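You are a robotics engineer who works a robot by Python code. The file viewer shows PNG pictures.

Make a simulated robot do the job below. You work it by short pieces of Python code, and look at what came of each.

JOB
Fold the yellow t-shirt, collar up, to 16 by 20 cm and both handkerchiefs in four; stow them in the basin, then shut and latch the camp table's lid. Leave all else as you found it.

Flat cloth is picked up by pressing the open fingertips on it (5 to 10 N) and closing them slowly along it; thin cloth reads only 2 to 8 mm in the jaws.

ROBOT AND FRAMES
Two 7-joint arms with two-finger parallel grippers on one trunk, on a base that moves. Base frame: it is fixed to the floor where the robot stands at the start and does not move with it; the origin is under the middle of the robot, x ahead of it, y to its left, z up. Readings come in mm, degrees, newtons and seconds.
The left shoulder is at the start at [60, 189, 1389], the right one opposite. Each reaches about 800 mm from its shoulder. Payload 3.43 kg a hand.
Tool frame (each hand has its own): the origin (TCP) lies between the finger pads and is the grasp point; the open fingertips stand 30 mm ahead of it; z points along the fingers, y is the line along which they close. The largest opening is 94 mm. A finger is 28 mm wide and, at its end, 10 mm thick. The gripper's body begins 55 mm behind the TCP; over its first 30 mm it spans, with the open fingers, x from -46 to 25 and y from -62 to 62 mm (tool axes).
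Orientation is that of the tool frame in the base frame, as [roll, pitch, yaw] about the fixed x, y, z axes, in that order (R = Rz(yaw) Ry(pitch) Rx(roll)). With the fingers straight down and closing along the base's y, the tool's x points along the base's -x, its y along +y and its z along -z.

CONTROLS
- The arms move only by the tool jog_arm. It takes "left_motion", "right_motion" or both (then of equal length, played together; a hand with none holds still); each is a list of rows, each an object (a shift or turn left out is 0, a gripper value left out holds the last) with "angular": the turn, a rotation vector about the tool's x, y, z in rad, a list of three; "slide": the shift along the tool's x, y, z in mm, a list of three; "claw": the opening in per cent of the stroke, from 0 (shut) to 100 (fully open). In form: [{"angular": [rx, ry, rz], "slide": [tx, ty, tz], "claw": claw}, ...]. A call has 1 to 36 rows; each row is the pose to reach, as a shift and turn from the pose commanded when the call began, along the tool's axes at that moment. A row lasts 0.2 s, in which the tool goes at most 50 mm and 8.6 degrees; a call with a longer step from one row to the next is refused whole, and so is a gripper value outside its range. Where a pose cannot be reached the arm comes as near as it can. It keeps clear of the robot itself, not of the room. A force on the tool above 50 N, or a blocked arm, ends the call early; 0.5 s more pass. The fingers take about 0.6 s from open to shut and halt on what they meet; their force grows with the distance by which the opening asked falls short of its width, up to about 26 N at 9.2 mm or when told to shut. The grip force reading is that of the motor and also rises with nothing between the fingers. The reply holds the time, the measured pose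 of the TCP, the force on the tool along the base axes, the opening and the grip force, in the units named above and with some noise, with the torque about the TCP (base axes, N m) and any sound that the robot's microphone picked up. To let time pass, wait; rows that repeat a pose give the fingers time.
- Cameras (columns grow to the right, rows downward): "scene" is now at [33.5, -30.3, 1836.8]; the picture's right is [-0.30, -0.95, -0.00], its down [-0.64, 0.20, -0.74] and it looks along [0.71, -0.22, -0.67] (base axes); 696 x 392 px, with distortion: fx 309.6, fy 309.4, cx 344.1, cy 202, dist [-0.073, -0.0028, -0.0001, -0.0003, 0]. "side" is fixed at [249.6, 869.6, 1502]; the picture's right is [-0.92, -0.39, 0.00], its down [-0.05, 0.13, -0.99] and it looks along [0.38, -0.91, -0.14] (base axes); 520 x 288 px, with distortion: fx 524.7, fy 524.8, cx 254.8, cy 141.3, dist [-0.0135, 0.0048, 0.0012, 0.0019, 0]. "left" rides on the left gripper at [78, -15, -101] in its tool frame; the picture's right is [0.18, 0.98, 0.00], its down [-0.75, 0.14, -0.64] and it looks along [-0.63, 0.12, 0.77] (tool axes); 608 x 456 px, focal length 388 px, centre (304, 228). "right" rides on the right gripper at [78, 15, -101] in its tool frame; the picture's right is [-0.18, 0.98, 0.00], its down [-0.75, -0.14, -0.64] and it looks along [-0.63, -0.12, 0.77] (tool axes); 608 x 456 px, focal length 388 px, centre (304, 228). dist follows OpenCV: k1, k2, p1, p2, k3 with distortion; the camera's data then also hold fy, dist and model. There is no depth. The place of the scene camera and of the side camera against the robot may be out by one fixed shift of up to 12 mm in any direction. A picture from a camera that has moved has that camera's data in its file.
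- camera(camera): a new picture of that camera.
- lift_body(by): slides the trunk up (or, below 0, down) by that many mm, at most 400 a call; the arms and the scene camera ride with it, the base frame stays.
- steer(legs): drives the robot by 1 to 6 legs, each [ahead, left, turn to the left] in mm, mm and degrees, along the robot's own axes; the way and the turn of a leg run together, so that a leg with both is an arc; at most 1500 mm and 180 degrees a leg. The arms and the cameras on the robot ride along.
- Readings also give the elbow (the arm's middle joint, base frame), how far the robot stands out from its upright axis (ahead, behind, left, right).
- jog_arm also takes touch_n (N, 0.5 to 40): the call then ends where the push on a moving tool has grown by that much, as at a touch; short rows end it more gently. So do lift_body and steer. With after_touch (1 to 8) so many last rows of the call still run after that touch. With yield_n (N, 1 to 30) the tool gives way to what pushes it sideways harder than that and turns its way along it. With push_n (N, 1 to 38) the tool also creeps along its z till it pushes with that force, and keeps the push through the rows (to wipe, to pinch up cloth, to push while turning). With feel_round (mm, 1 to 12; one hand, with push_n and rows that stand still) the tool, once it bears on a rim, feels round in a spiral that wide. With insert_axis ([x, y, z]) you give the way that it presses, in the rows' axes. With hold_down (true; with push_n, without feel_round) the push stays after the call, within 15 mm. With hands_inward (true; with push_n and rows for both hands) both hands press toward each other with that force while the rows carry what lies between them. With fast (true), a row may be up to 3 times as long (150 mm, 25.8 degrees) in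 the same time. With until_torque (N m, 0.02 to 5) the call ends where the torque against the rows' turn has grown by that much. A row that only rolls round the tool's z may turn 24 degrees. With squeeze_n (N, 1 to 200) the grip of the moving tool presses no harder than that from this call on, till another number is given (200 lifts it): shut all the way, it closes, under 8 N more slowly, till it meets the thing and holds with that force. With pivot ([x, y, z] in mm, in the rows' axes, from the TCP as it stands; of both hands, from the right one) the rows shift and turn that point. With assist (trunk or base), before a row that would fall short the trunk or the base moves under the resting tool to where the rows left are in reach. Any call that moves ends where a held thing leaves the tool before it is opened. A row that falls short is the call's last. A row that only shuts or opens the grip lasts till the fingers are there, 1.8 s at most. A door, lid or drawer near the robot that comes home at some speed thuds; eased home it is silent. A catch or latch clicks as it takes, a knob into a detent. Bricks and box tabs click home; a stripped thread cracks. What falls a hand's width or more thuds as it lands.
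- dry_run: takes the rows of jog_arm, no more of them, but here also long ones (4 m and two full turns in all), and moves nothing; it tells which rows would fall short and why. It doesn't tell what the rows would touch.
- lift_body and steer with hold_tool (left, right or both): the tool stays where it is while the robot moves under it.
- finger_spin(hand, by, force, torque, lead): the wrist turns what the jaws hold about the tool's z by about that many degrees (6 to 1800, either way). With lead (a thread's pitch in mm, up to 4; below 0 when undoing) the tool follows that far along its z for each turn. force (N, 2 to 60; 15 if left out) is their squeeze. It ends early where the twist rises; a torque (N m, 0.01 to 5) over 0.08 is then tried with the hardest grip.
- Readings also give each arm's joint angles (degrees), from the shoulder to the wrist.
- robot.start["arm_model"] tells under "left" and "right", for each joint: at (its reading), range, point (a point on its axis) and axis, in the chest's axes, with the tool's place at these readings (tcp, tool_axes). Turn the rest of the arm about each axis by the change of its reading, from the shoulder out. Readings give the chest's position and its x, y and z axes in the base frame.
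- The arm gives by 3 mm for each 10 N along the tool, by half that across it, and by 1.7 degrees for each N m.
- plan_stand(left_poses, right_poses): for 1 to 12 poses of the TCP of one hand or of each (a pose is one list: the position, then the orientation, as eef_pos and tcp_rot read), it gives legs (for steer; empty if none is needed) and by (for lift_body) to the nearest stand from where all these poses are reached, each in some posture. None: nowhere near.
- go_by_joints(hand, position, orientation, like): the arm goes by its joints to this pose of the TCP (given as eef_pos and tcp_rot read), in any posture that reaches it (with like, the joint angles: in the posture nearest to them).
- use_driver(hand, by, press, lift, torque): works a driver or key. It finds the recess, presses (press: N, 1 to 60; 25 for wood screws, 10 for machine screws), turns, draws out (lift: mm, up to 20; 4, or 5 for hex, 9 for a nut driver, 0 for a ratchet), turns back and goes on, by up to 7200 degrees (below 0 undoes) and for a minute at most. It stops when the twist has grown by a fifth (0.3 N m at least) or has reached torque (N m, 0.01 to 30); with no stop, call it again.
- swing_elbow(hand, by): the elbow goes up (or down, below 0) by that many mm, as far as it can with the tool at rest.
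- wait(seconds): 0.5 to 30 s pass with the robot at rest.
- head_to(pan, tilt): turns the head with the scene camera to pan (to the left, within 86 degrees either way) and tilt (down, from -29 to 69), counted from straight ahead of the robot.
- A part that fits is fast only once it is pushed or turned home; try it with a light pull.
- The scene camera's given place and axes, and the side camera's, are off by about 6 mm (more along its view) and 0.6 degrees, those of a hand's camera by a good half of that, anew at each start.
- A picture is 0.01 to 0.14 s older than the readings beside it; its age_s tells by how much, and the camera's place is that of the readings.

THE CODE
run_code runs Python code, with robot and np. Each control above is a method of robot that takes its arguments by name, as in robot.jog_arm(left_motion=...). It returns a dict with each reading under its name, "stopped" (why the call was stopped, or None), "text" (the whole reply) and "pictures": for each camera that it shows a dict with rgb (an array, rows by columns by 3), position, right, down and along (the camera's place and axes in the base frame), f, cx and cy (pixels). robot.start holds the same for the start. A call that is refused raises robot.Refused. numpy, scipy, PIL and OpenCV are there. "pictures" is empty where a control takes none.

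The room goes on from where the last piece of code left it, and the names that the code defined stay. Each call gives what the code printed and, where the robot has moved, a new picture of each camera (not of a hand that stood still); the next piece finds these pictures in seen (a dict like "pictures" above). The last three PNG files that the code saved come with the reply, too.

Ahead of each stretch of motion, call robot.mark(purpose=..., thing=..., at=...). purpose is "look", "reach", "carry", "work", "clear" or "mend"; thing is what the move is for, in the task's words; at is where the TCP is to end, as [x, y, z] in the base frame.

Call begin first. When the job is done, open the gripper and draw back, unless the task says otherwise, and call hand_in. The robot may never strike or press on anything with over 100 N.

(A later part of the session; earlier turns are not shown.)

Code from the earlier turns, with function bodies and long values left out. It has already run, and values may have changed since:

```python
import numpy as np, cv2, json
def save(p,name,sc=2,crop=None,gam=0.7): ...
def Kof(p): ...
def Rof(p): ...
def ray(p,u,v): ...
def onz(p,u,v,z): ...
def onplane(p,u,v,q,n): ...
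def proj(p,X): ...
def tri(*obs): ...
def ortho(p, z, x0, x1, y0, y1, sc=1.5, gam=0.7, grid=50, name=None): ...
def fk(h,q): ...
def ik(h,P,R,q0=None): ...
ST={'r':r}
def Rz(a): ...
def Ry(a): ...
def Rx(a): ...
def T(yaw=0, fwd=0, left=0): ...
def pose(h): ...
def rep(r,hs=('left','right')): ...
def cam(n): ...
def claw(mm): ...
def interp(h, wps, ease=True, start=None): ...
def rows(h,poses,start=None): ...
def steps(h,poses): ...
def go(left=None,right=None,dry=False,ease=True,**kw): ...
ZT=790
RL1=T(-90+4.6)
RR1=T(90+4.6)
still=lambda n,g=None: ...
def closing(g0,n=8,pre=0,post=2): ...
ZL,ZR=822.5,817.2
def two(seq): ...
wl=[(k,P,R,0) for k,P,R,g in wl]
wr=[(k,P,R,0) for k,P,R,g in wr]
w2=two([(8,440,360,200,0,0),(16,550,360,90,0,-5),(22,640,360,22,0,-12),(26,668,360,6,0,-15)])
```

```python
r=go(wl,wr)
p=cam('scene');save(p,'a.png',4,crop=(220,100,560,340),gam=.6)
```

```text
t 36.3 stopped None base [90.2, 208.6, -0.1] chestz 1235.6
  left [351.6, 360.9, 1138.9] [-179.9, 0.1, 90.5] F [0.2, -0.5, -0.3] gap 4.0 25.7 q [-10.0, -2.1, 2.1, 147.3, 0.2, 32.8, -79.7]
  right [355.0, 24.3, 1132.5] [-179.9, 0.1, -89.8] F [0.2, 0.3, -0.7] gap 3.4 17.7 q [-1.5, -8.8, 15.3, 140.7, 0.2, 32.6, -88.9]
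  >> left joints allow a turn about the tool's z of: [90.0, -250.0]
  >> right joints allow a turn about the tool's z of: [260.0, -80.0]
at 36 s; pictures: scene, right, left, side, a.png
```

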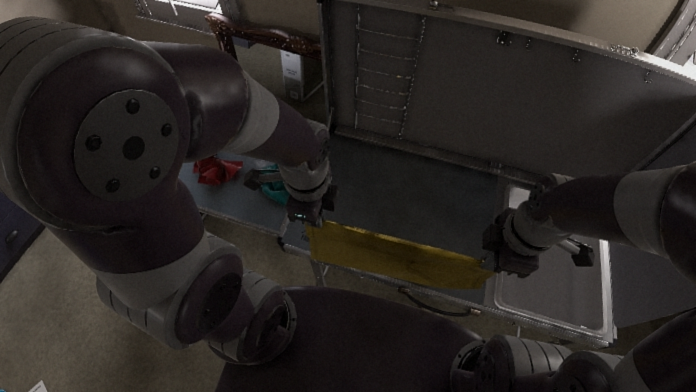

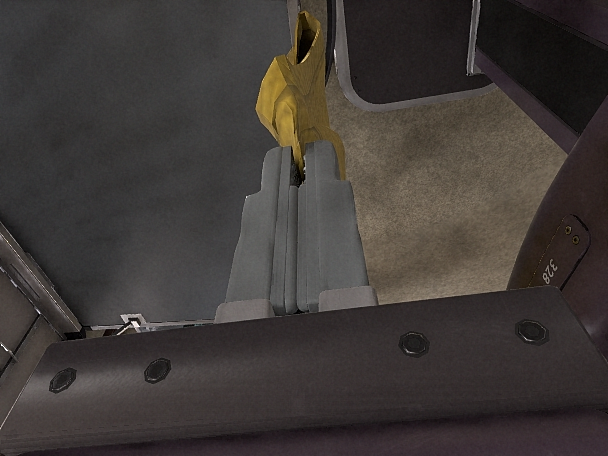

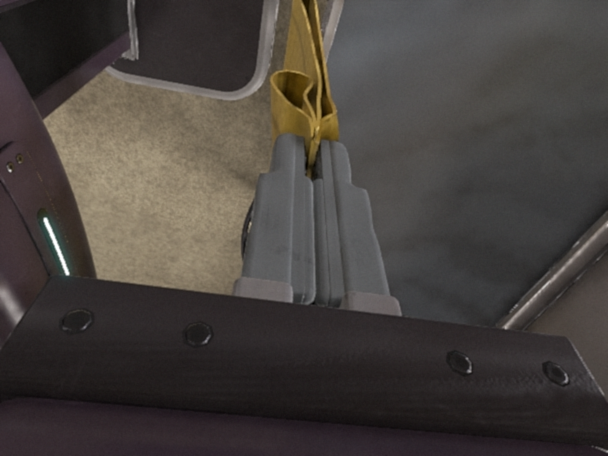

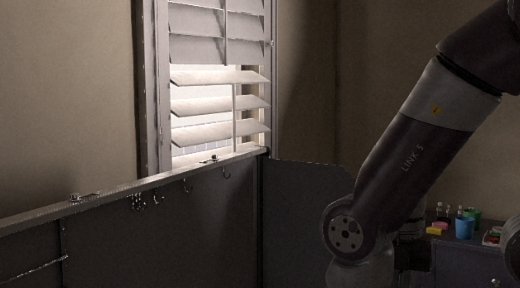

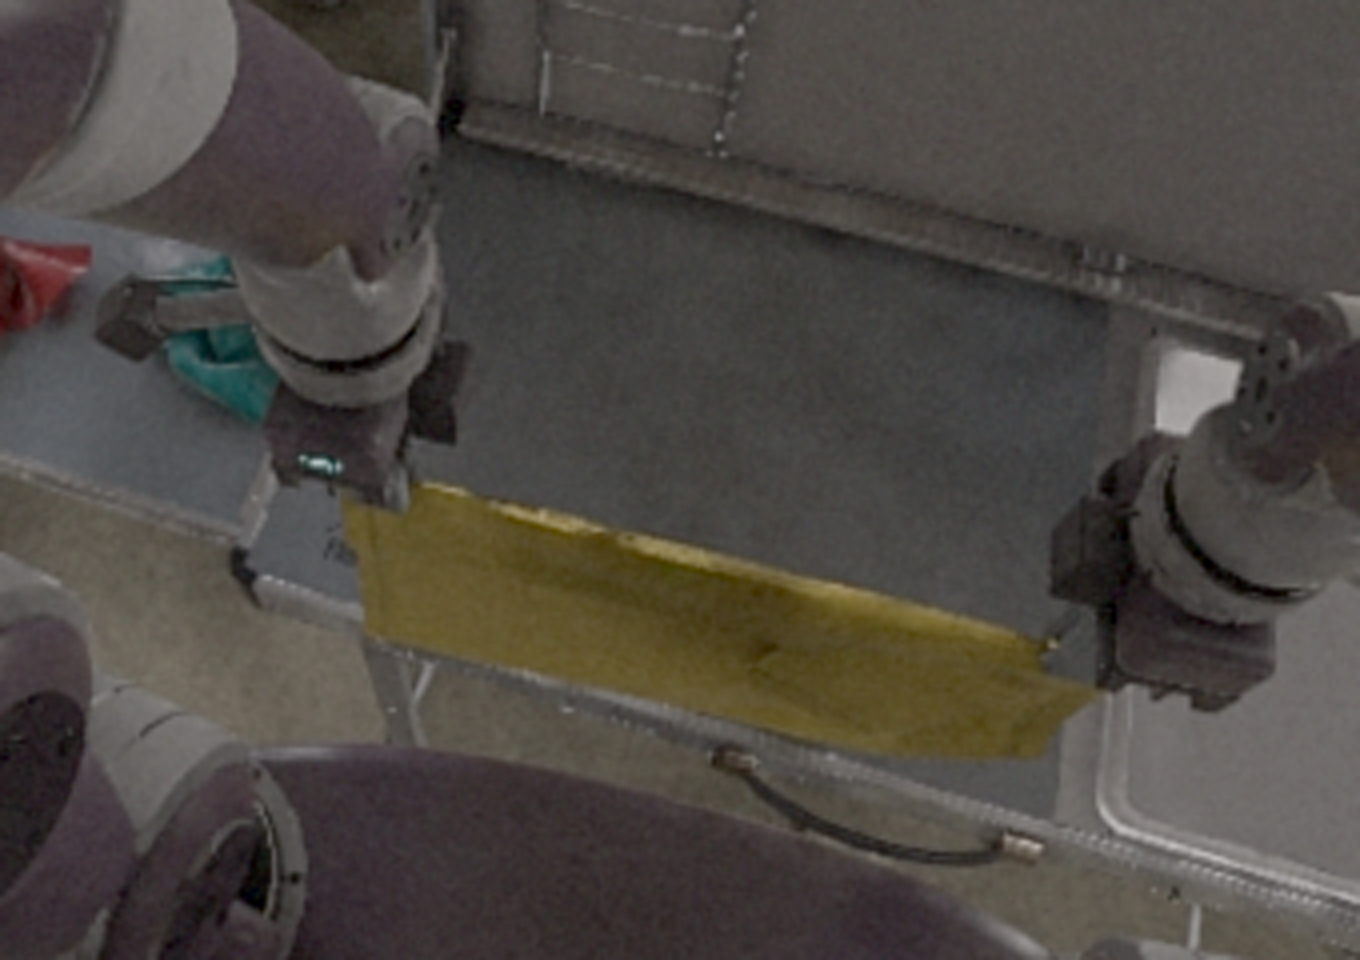

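```python
Sh={n:cam(n) for n in('scene','left','right')}
wl,wr=two([(9,445,360,200,0,0),(17,550,360,90,0,-2),(23,630,360,24,0,-5),(27,660,360,5,0,-5)])
go(wl,wr,dry=True)
r=go(wl,wr)
p=cam('scene');ortho(p,790,300,850,-150,550,2,name='a.png',gam=.6)
for z in (200,300,400): print(onz(Sh['left'],268,50,z),onz(Sh['right'],340,60,z))
```

```text
left max step (np.float64(22.0), np.float64(0.7))
right max step (np.float64(22.2), np.float64(0.7))
every row is in reach
t 43.2 stopped None base [90.2, 208.6, -0.1] chestz 1233.1
  left [660.7, 357.9, 827.0] [-175.1, 0.1, 89.6] F [-0.1, -0.3, 1.1] gap 4.0 26.5 q [-4.1, 89.5, -3.5, 52.1, 0.6, 46.6, -86.7]
  right [667.9, 21.1, 822.7] [175.2, -0.4, -90.4] F [-0.2, 0.2, 0.8] gap 3.7 17.4 q [-0.4, 89.1, 2.8, 43.1, -0.4, 49.7, -88.9]
  >> left joints allow a turn about the tool's z of: [80.0, -260.0]
  >> right joints allow a turn about the tool's z of: [260.0, -80.0]
[300.3 143.9 200. ] [307.6 268.9 200. ]
[303.8 172.3 300. ] [310.8 237.7 300. ]
[307.3 200.6 400. ] [313.9 206.5 400. ]
at 43 s; pictures: scene, right, left, side, a.png
```

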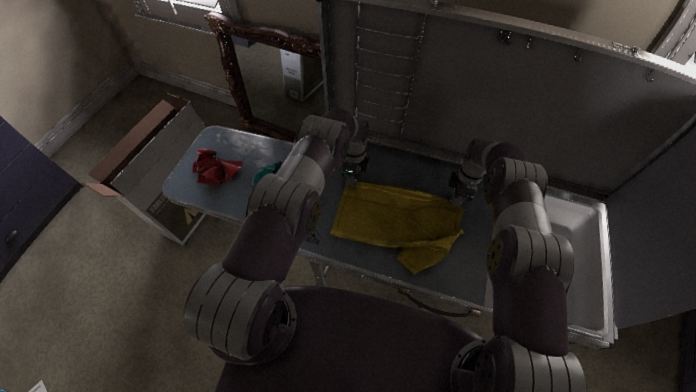

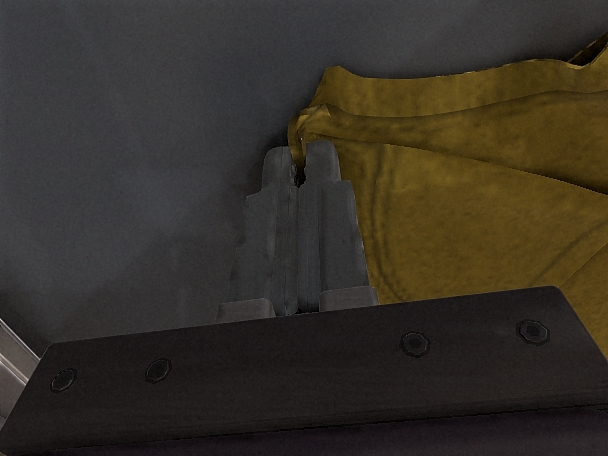

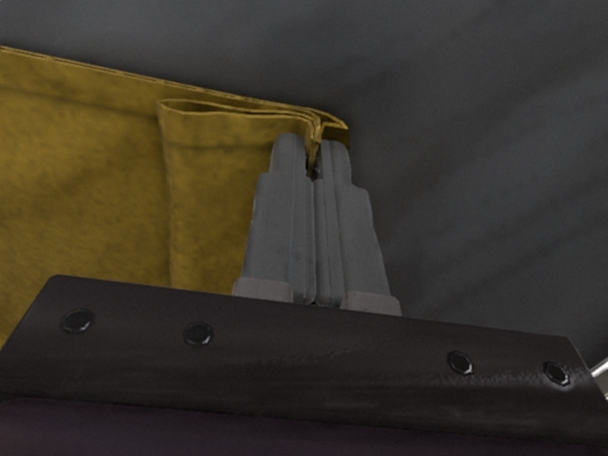

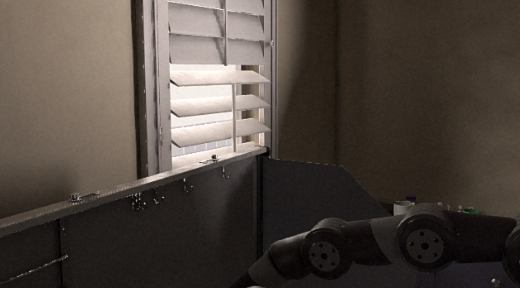

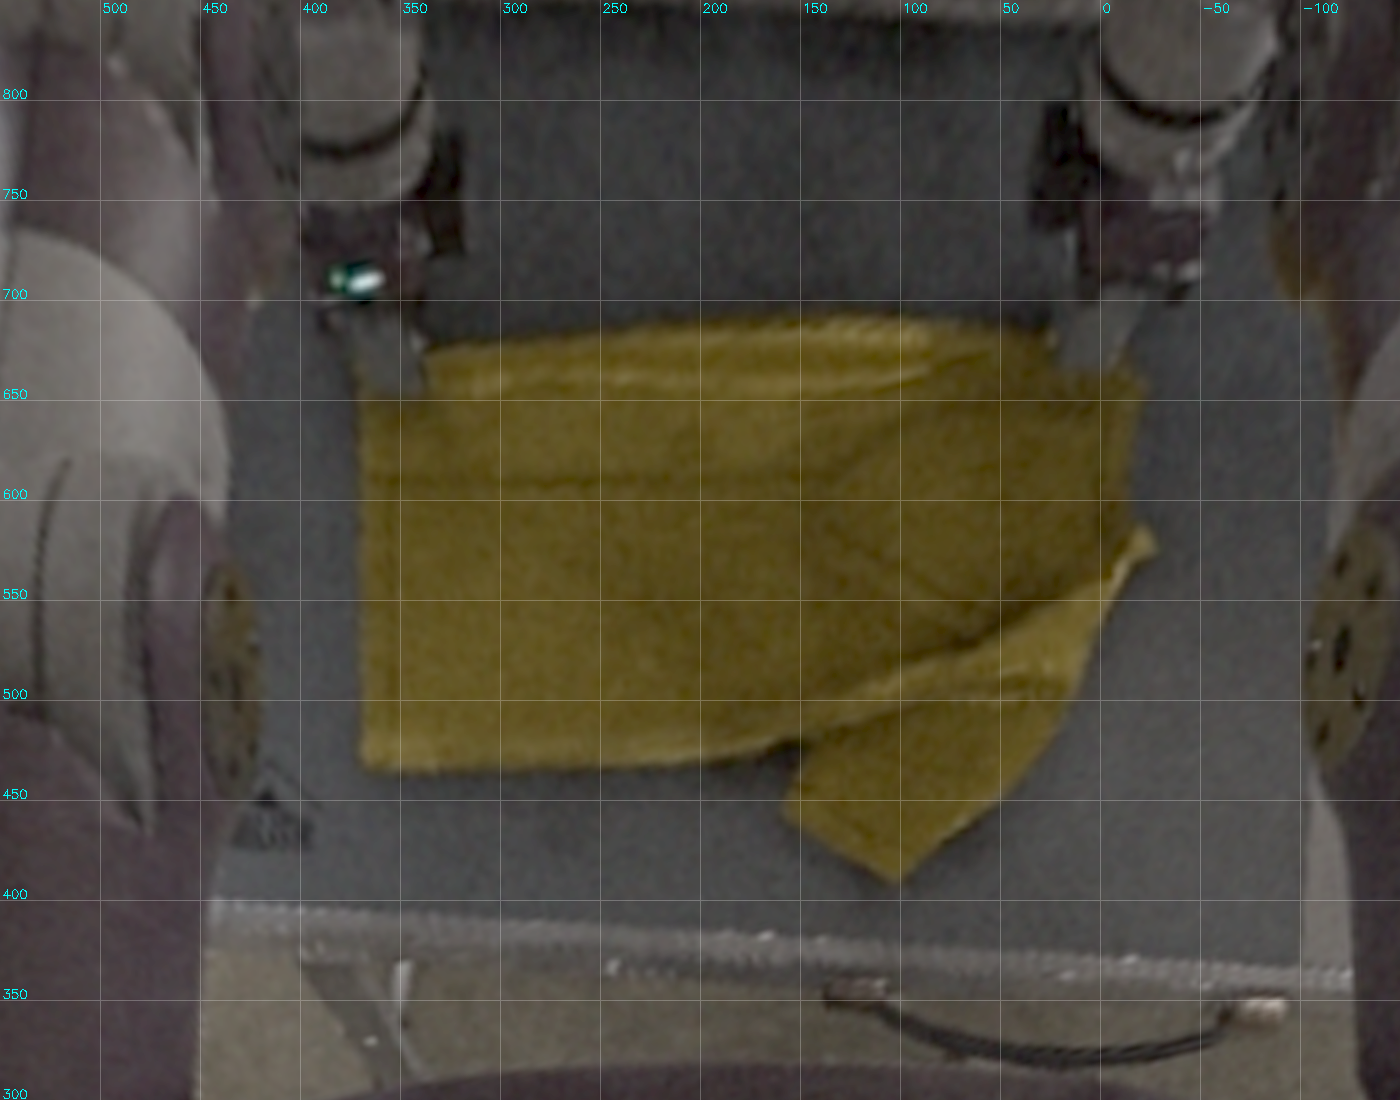

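```python
wl,wr=two([(3,678,360,9,0,-2),(7,700,360,5,0,2)])
go(wl,wr,dry=True)
r=go(wl,wr)
p=cam('scene');ortho(p,790,300,850,-150,550,2,name='a.png',gam=.6)
```

```text
left max step (np.float64(7.5), np.float64(1.3))
right max step (np.float64(7.4), np.float64(1.3))
every row is in reach
t 45.0 stopped None base [90.2, 208.6, -0.1] chestz 1233.1
  left [701.0, 359.7, 827.2] [177.9, -0.2, 90.2] F [-0.2, 0.2, 0.3] gap 4.0 26.3 q [-3.9, 94.5, -5.8, 43.6, -0.5, 45.6, -85.6]
  right [706.5, 24.0, 822.2] [-178.1, 0.4, -89.8] F [-0.3, -0.4, 1.4] gap 3.7 17.8 q [-0.4, 95.5, -1.1, 34.4, 0.5, 49.1, -90.0]
  >> left joints allow a turn about the tool's z of: [80.0, -250.0]
  >> right joints allow a turn about the tool's z of: [260.0, -80.0]
at 45 s; pictures: scene, right, left, side, a.png
```

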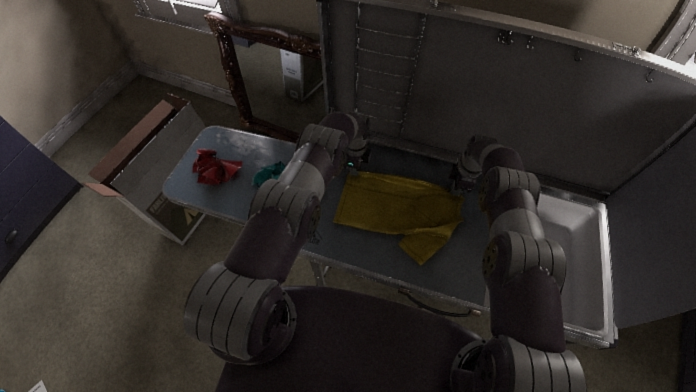

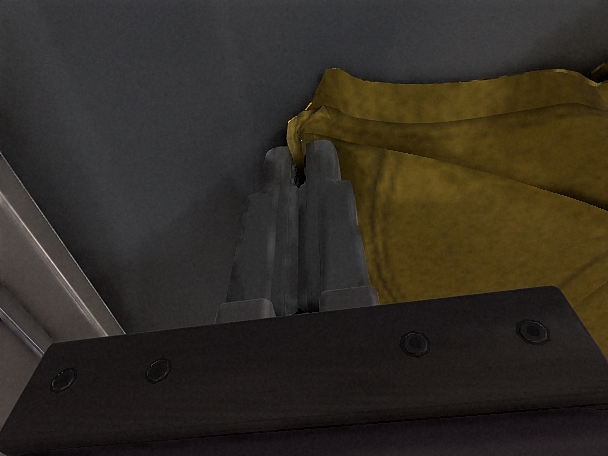

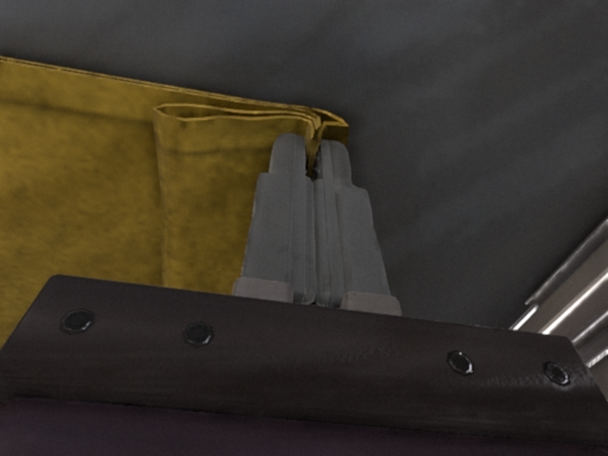

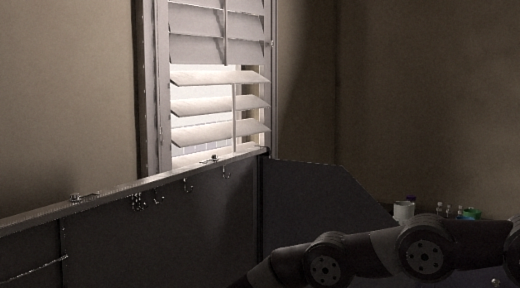

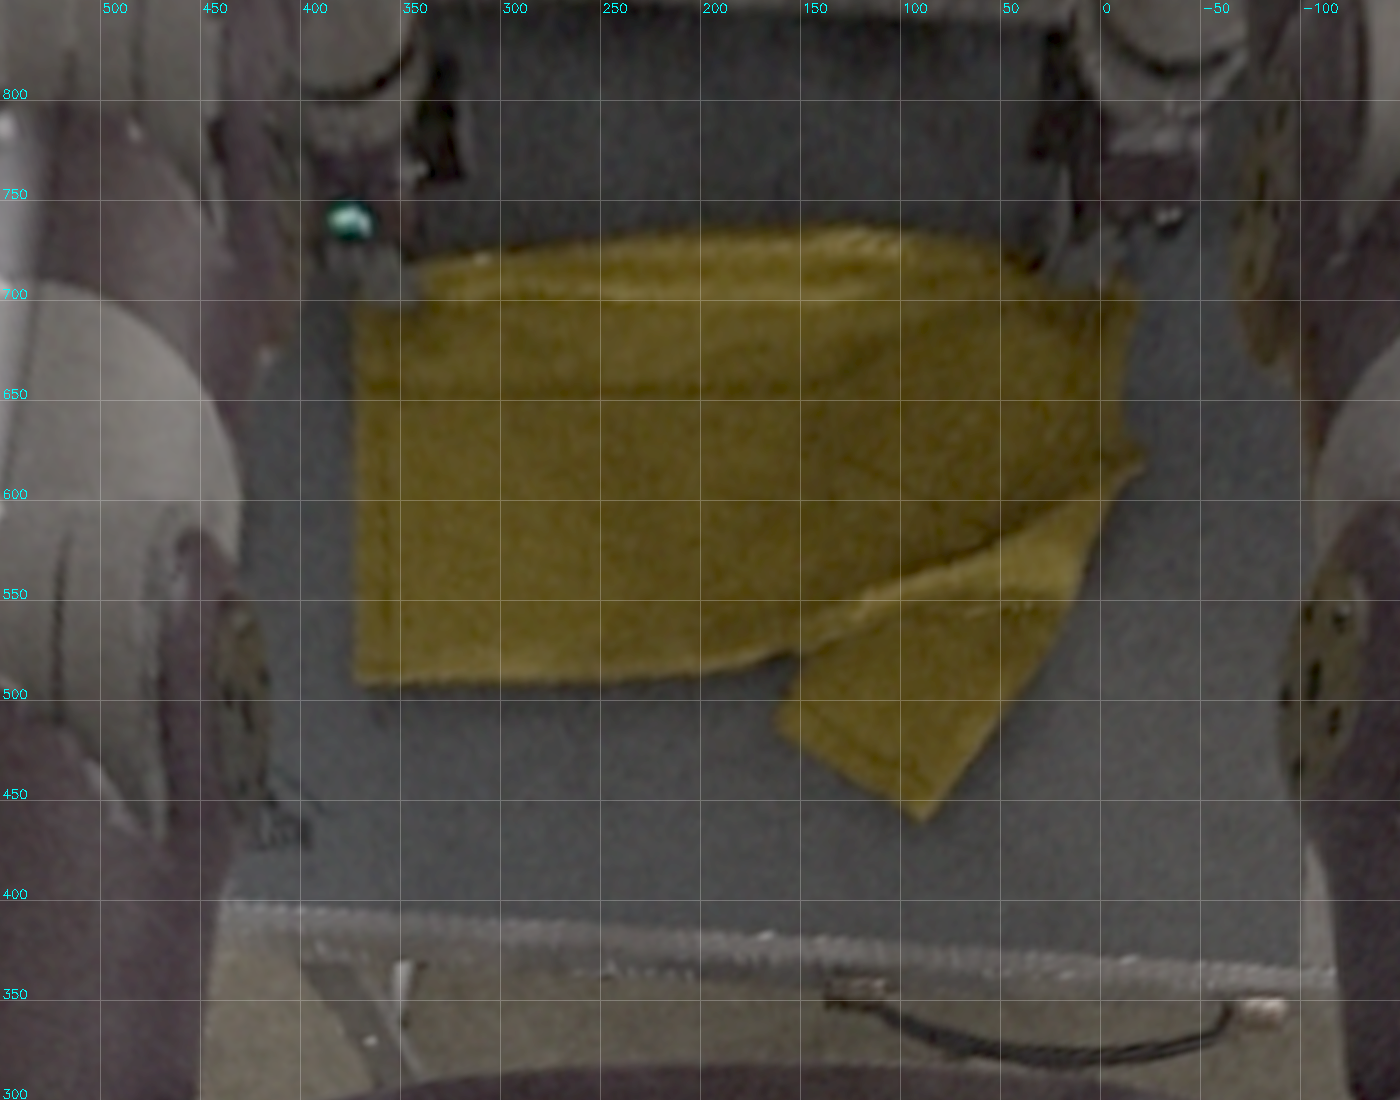

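```python
robot.mark(purpose="clear",thing="yellow t-shirt",at=[560,360,930])
PL,_=pose('left');PR,_=pose('right')
wl=[(3,PL+[5,0,3],T(-90,4),24),(6,PL+[7,0,35],T(-90,4),30),(9,PL+[-20,0,85],T(-90,2),36),(16,[560,375,ZL+120],T(-90,0),36)]
wr=[(3,PR+[5,0,3],T(90,4),24),(6,PR+[7,0,35],T(90,4),30),(9,PR+[-20,0,85],T(90,2),36),(16,[560,0,ZR+120],T(90,0),36)]
go(wl,wr,dry=True)
r=go(wl,wr)
p=cam('scene');ortho(p,790,300,850,-150,550,2,name='a.png',gam=.6)
save(cam('right'),'b.png',2.4,gam=.6);save(cam('left'),'c.png',2.4,gam=.6)
```

```text
left max step (np.float64(24.0), np.float64(0.9))
right max step (np.float64(25.3), np.float64(1.0))
every row is in reach
t 48.5 stopped None base [90.2, 208.6, -0.1] chestz 1232.8
  left [559.8, 376.0, 943.9] [-179.9, 0.1, 90.0] F [0.5, 0.3, 0.2] gap 36.0 0.0 q [-2.8, 48.7, 11.0, 98.3, 0.4, 21.9, -87.5]
  right [558.4, 0.1, 937.0] [-179.8, -0.1, -90.2] F [-0.1, -0.1, 0.2] gap 35.6 0.0 q [2.5, 43.7, 22.9, 90.9, -0.3, 22.2, -92.0]
  >> left joints allow a turn about the tool's z of: [80.0, -260.0]
  >> right joints allow a turn about the tool's z of: [260.0, -80.0]
at 49 s; pictures: scene, right, left, side, a.png, b.png, c.png
```

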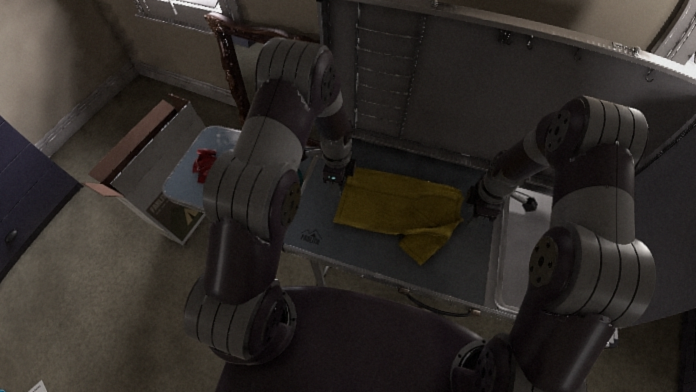

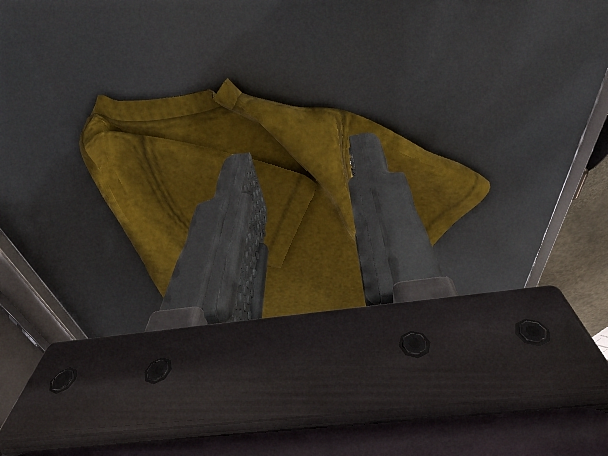

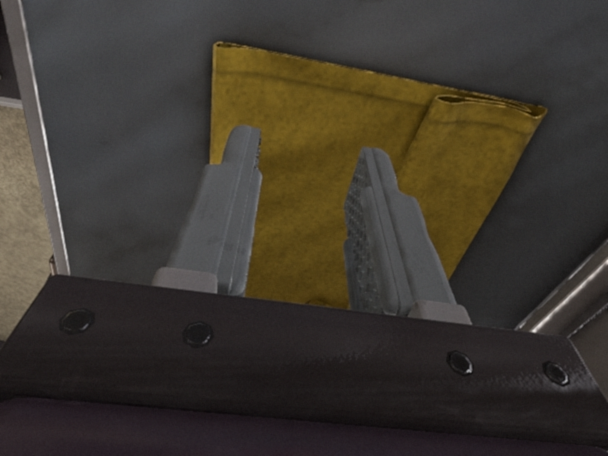

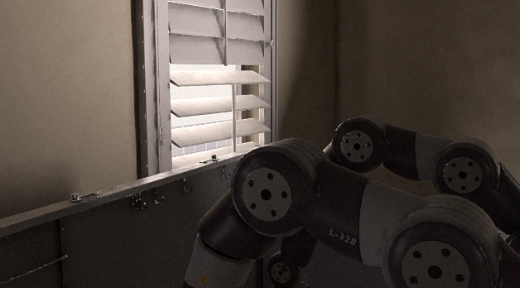

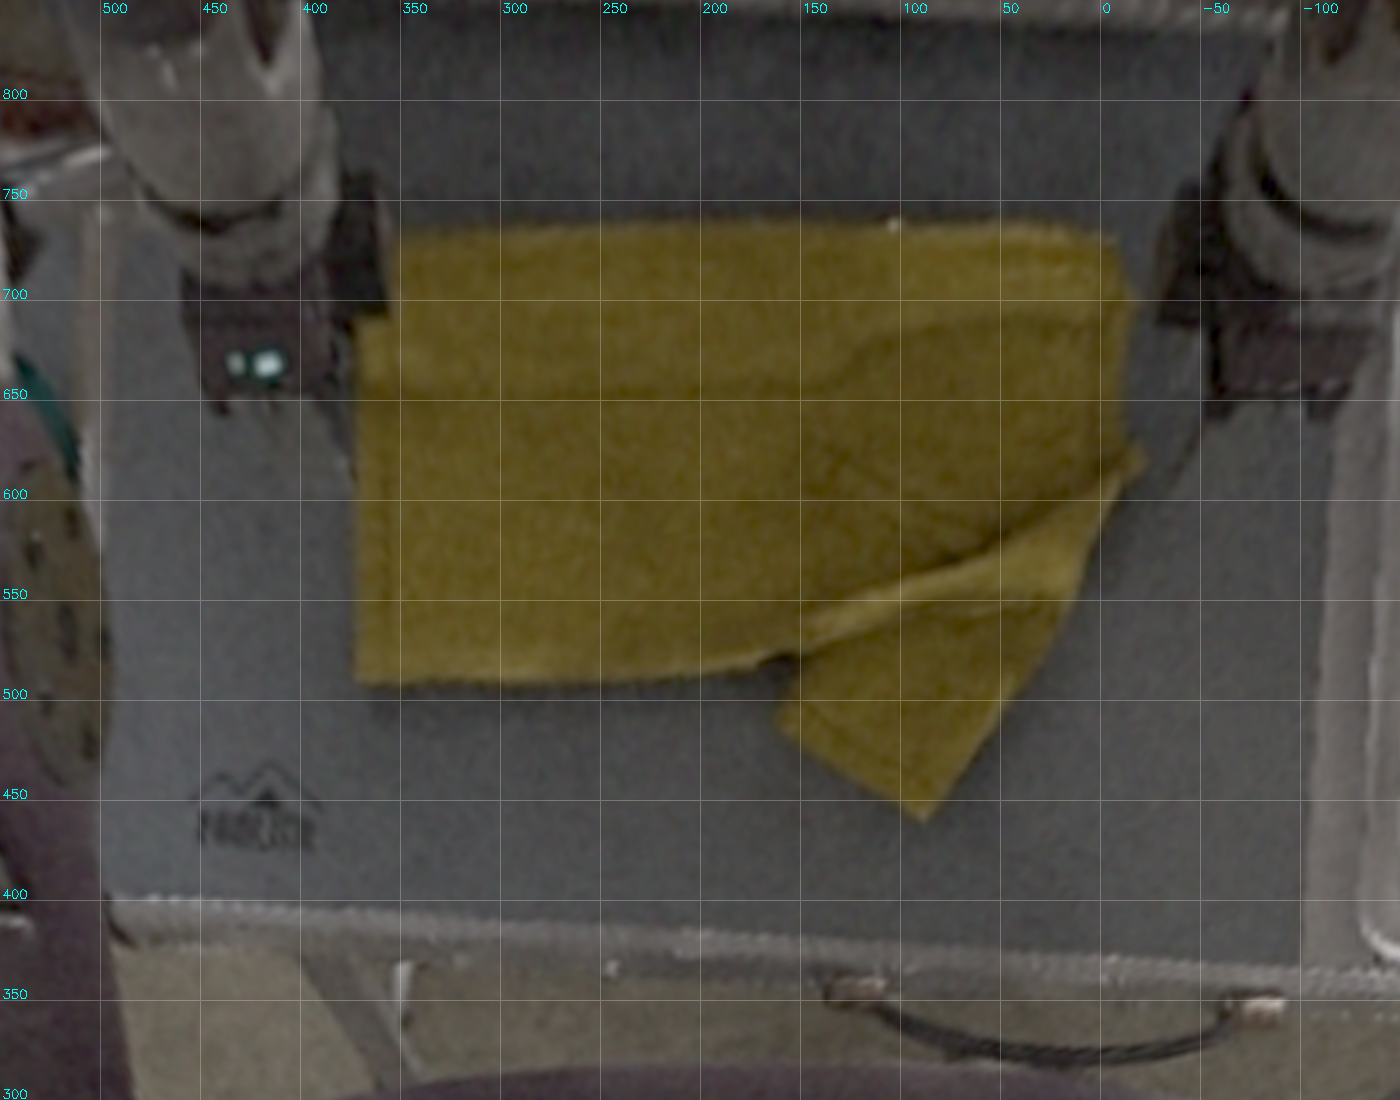

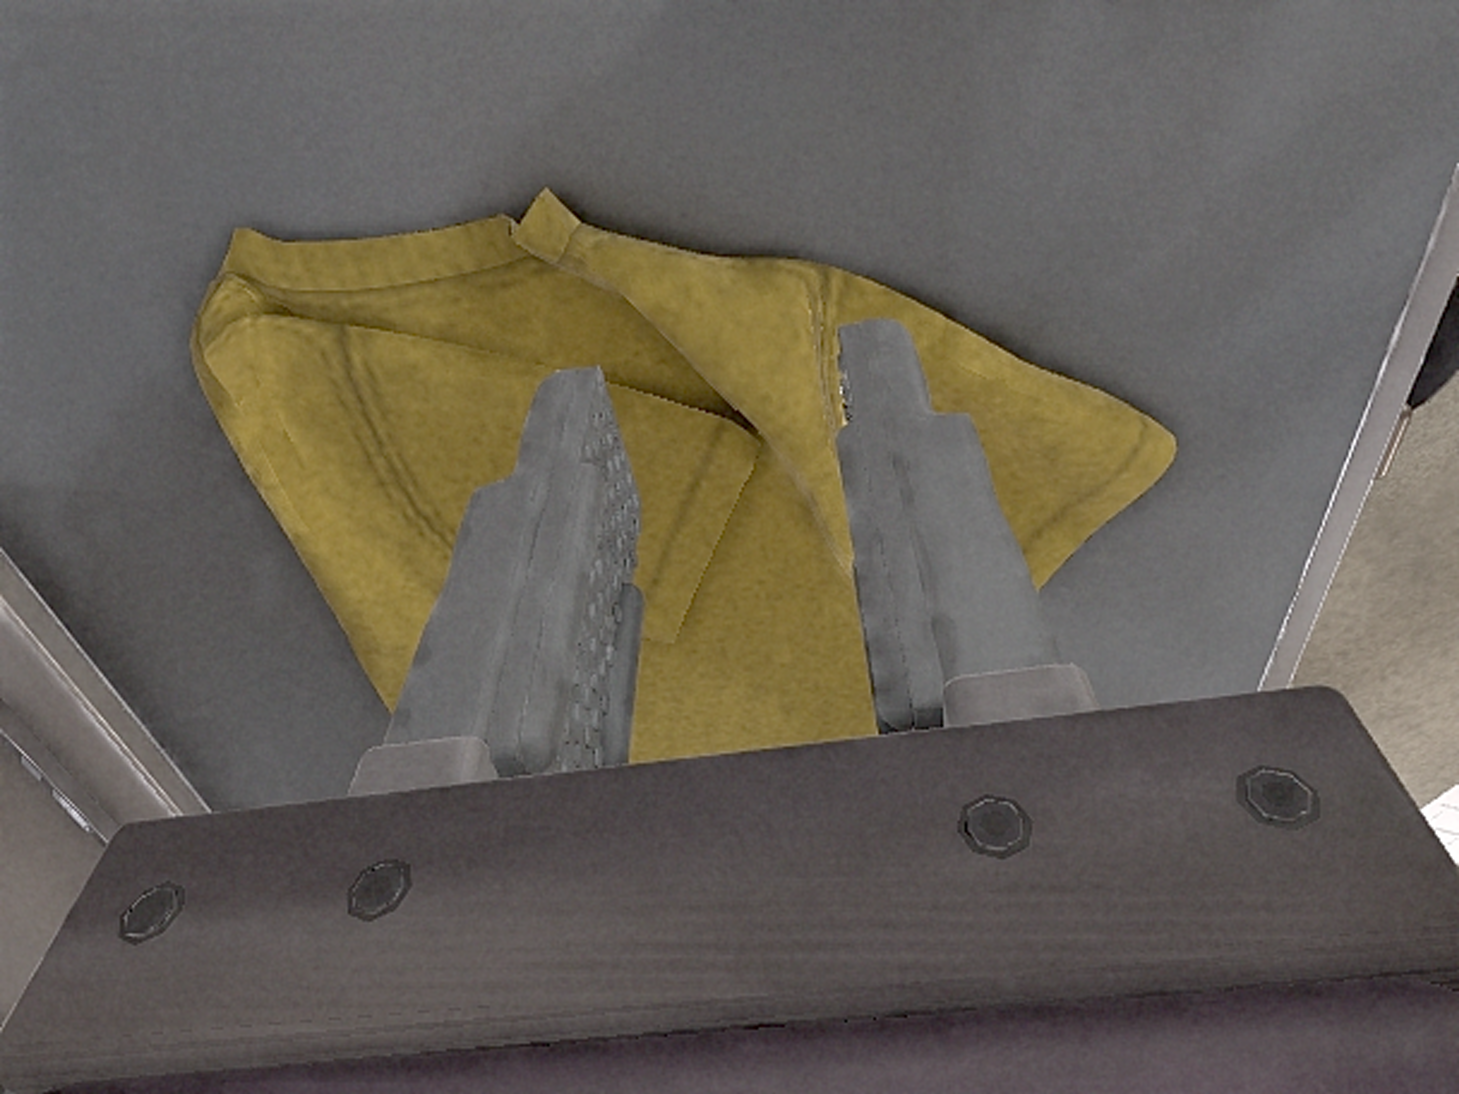

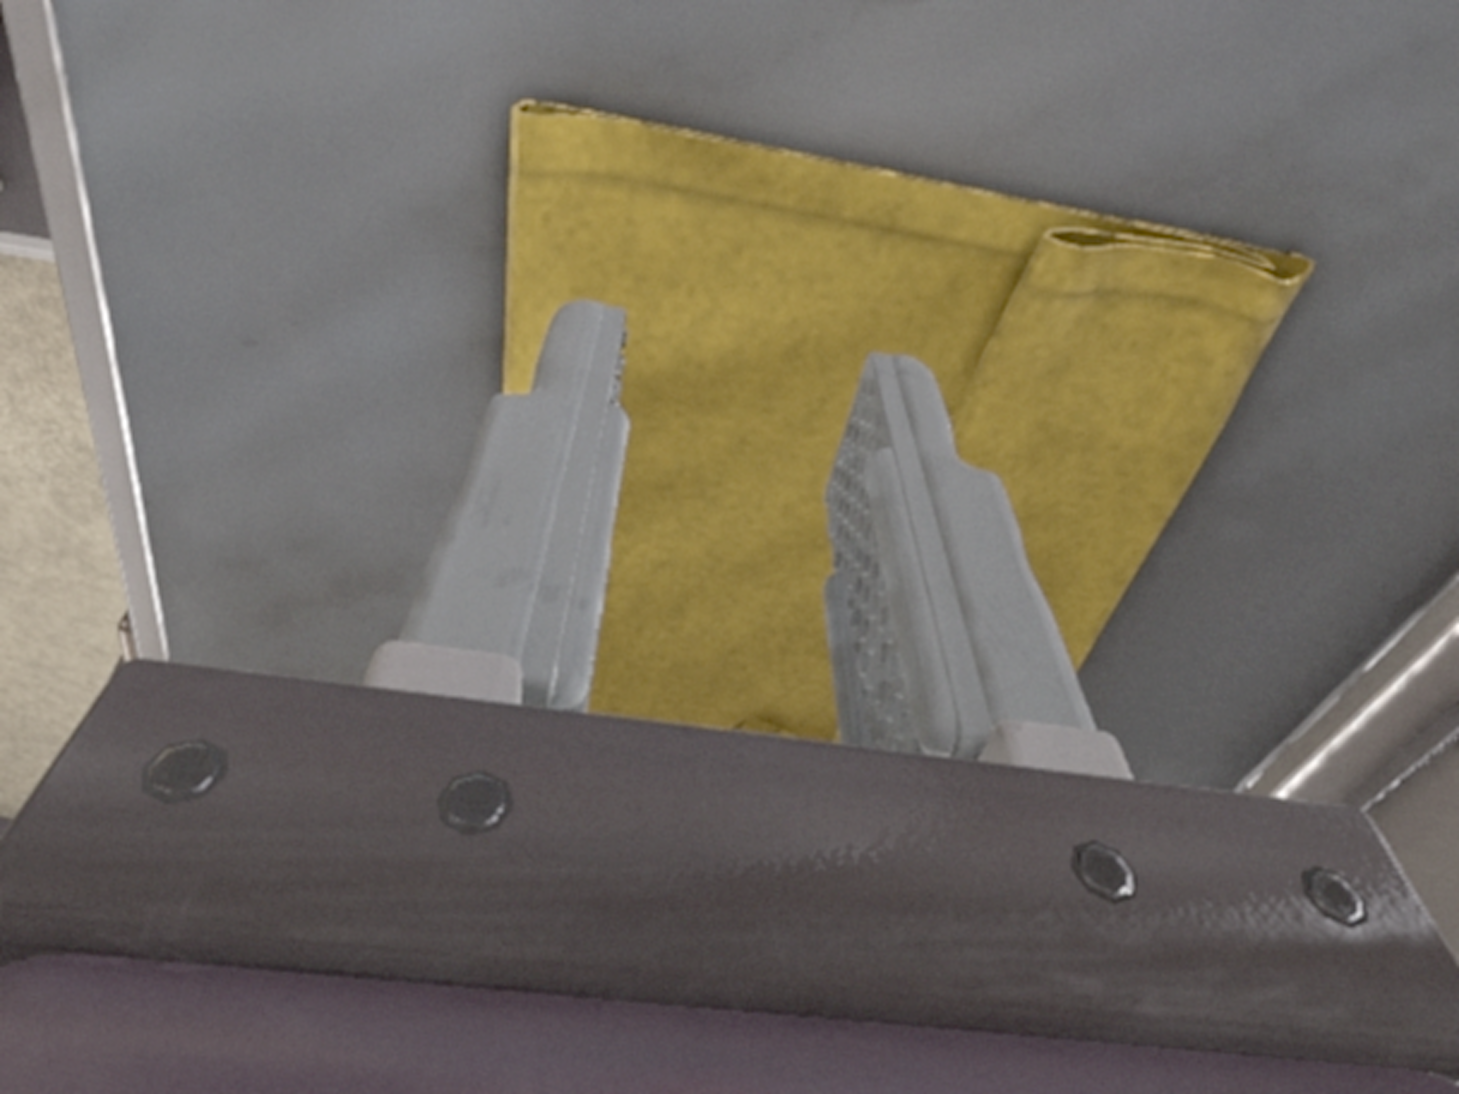

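```python
A={n:cam(n) for n in('scene','left','right')}
ortho(A['right'],790,400,780,-80,300,2.6,name='a.png',gam=.6,grid=20)
ortho(A['left'],795,400,780,100,480,2.6,name='b.png',gam=.6,grid=20)
def inv_ortho(p,x,y,z=790): return proj(p,[x,y,z])[0]
print('neck pt',tri((A['right'],545/2.4,188/2.4),(A['scene'],*inv_ortho(A['scene'],620,-22))))
print('sleeve tip',tri((A['right'],1175/2.4,447/2.4),(A['scene'],*inv_ortho(A['scene'],440,89))))
print('far neck',tri((A['right'],238/2.4,228/2.4),(A['scene'],*inv_ortho(A['scene'],703,-18))))
```

```text
neck pt (array([599.5, -12.9, 822.9]), [0.9, 0.9])
sleeve tip (array([438.6,  95.1, 805.8]), [5.8, 5.8])
far neck (array([685.9, -12.8, 808. ]), [3.9, 3.9])
at 49 s; pictures: a.png, b.png
```

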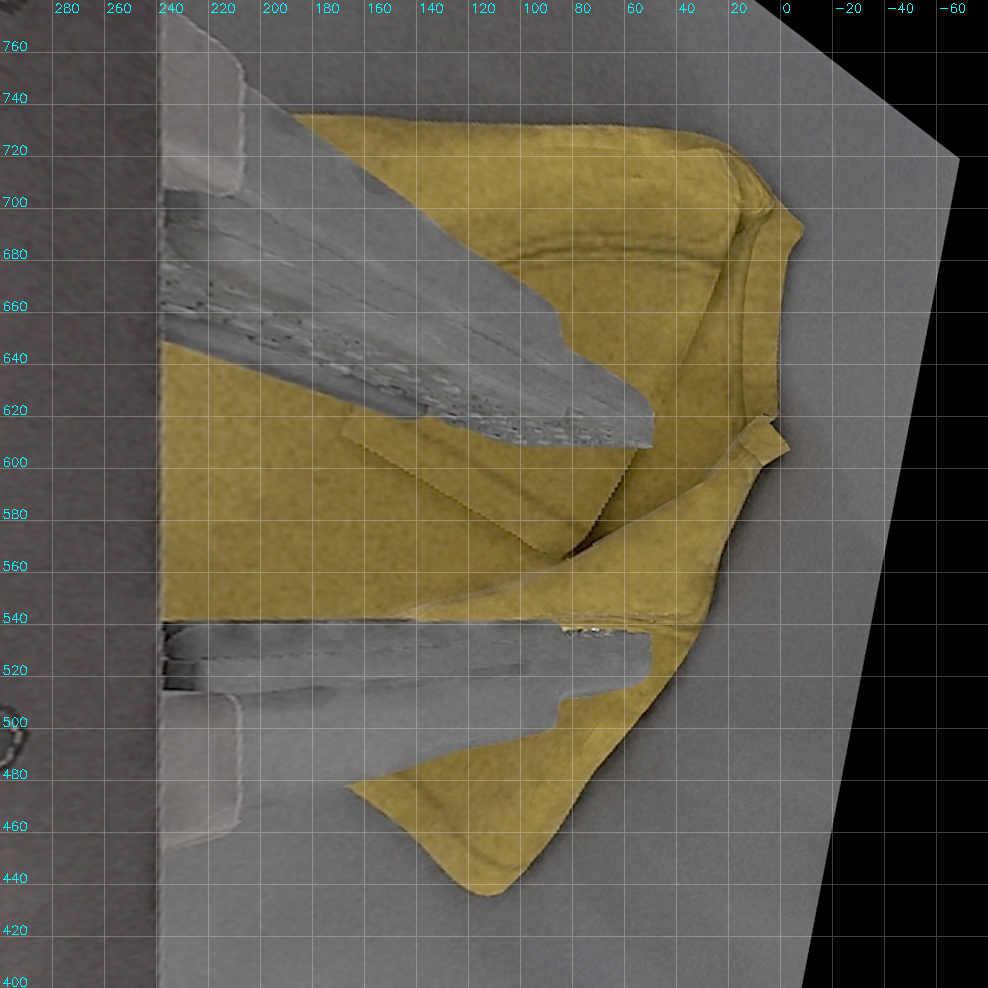

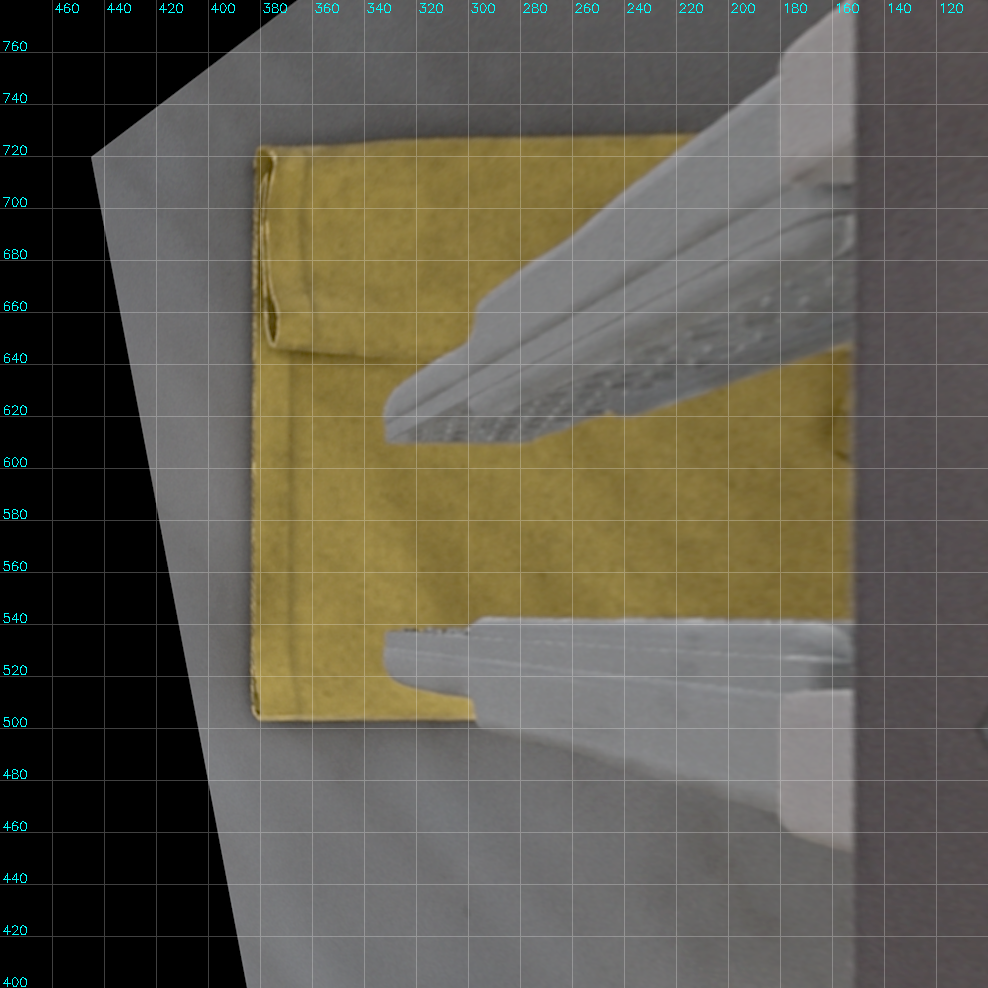

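```python
robot.mark(purpose="reach",thing="yellow t-shirt, near hem corner and sleeve",at=[522,363,ZL])
r=go([(6,[526,365,ZL+45],T(-90),26),(10,[522,363,ZL+7],T(-90),26)],[(6,[475,103,ZR+60],T(90),26),(10,[462,118,ZR+9],T(90),26)])
r=rep(robot.jog_arm(left_motion=still(6),right_motion=still(6),push_n=7))
```

```text
t 51.0 stopped None base [90.2, 208.6, -0.1] chestz 1232.8
  left [521.5, 363.0, 829.0] [180.0, -0.2, 90.1] F [0.1, 0.1, 1.2] gap 26.0 0.0 q [-5.3, 62.4, 17.9, 92.8, -1.8, 6.9, -82.8]
  right [461.3, 118.0, 826.7] [179.8, 0.0, -89.9] F [0.1, -0.3, -0.2] gap 25.7 0.1 q [-17.8, 52.9, 34.2, 92.3, -0.9, 0.7, -71.4]
  >> left joints allow a turn about the tool's z of: [90.0, -250.0]
  >> right joints allow a turn about the tool's z of: [360.0, -260.0]
t 52.7 stopped None base [90.2, 208.6, -0.1] chestz 1233.1
  left [521.8, 363.0, 822.2] [179.9, -0.2, 90.1] F [-0.6, 0.0, 3.7] gap 26.0 0.2 q [-5.3, 63.8, 17.9, 91.5, -2.0, 6.7, -82.7]
  right [462.5, 118.0, 817.6] [179.9, -0.1, -89.8] F [-0.4, -0.6, 8.3] gap 25.4 0.1 q [-17.7, 54.4, 34.8, 89.9, -2.2, 0.9, -70.2]
  >> left joints allow a turn about the tool's z of: [90.0, -250.0]
  >> right joints allow a turn about the tool's z of: [360.0, -260.0]
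at 53 s; pictures: scene, right, left, side
```

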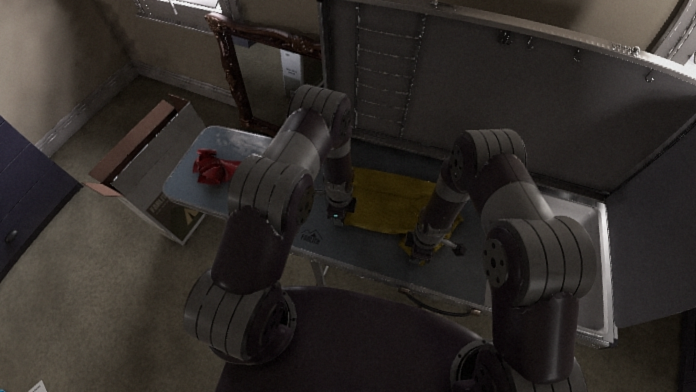

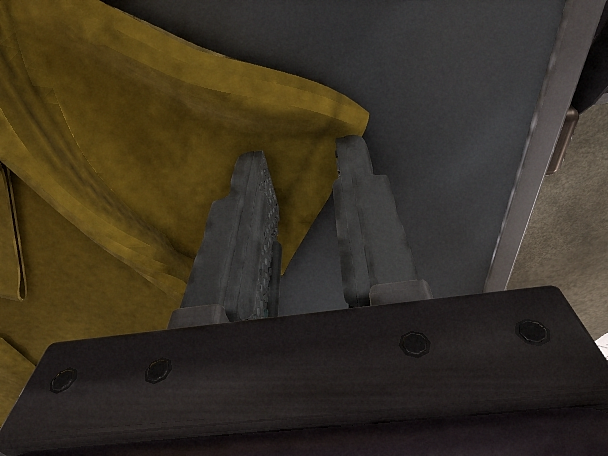

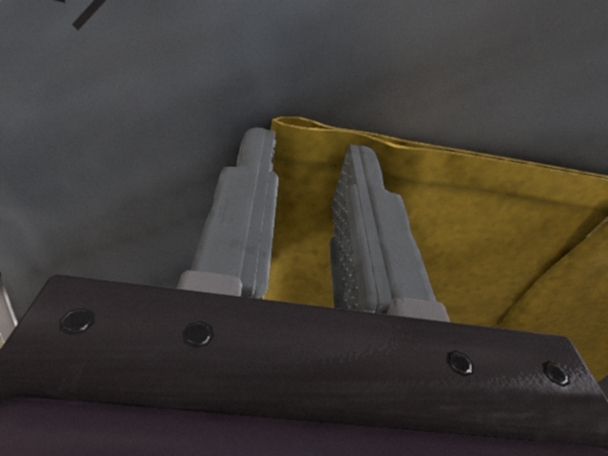

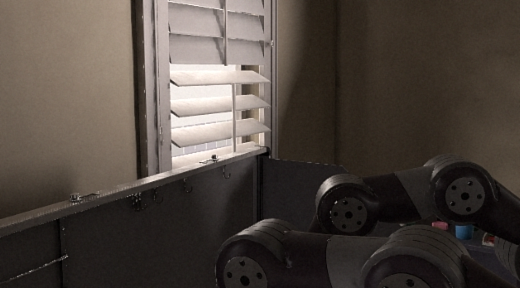

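```python
r=rep(robot.jog_arm(left_motion=closing(26,5,post=1),right_motion=closing(26,5,post=1),push_n=7))
save(cam('right'),'b.png',4,crop=(180,40,440,260),gam=.6);save(cam('left'),'c.png',4,crop=(180,40,440,260),gam=.6)
```

```text
t 64.2 stopped None base [90.2, 208.6, -0.1] chestz 1232.9
  left [522.6, 363.1, 822.2] [179.7, -0.1, 89.9] F [0.8, -0.1, 7.8] gap 6.5 3.0 q [-5.2, 63.8, 17.9, 91.5, -1.1, 6.6, -83.9]
  right [462.7, 118.1, 817.9] [179.7, -0.1, -89.6] F [-0.5, 0.0, 4.4] gap 1.6 26.0 q [-17.8, 54.4, 34.7, 89.9, -2.5, 1.2, -70.1]
  >> left joints allow a turn about the tool's z of: [90.0, -250.0]
  >> right joints allow a turn about the tool's z of: [360.0, -260.0]
at 64 s; pictures: scene, right, left, side, b.png, c.png
```

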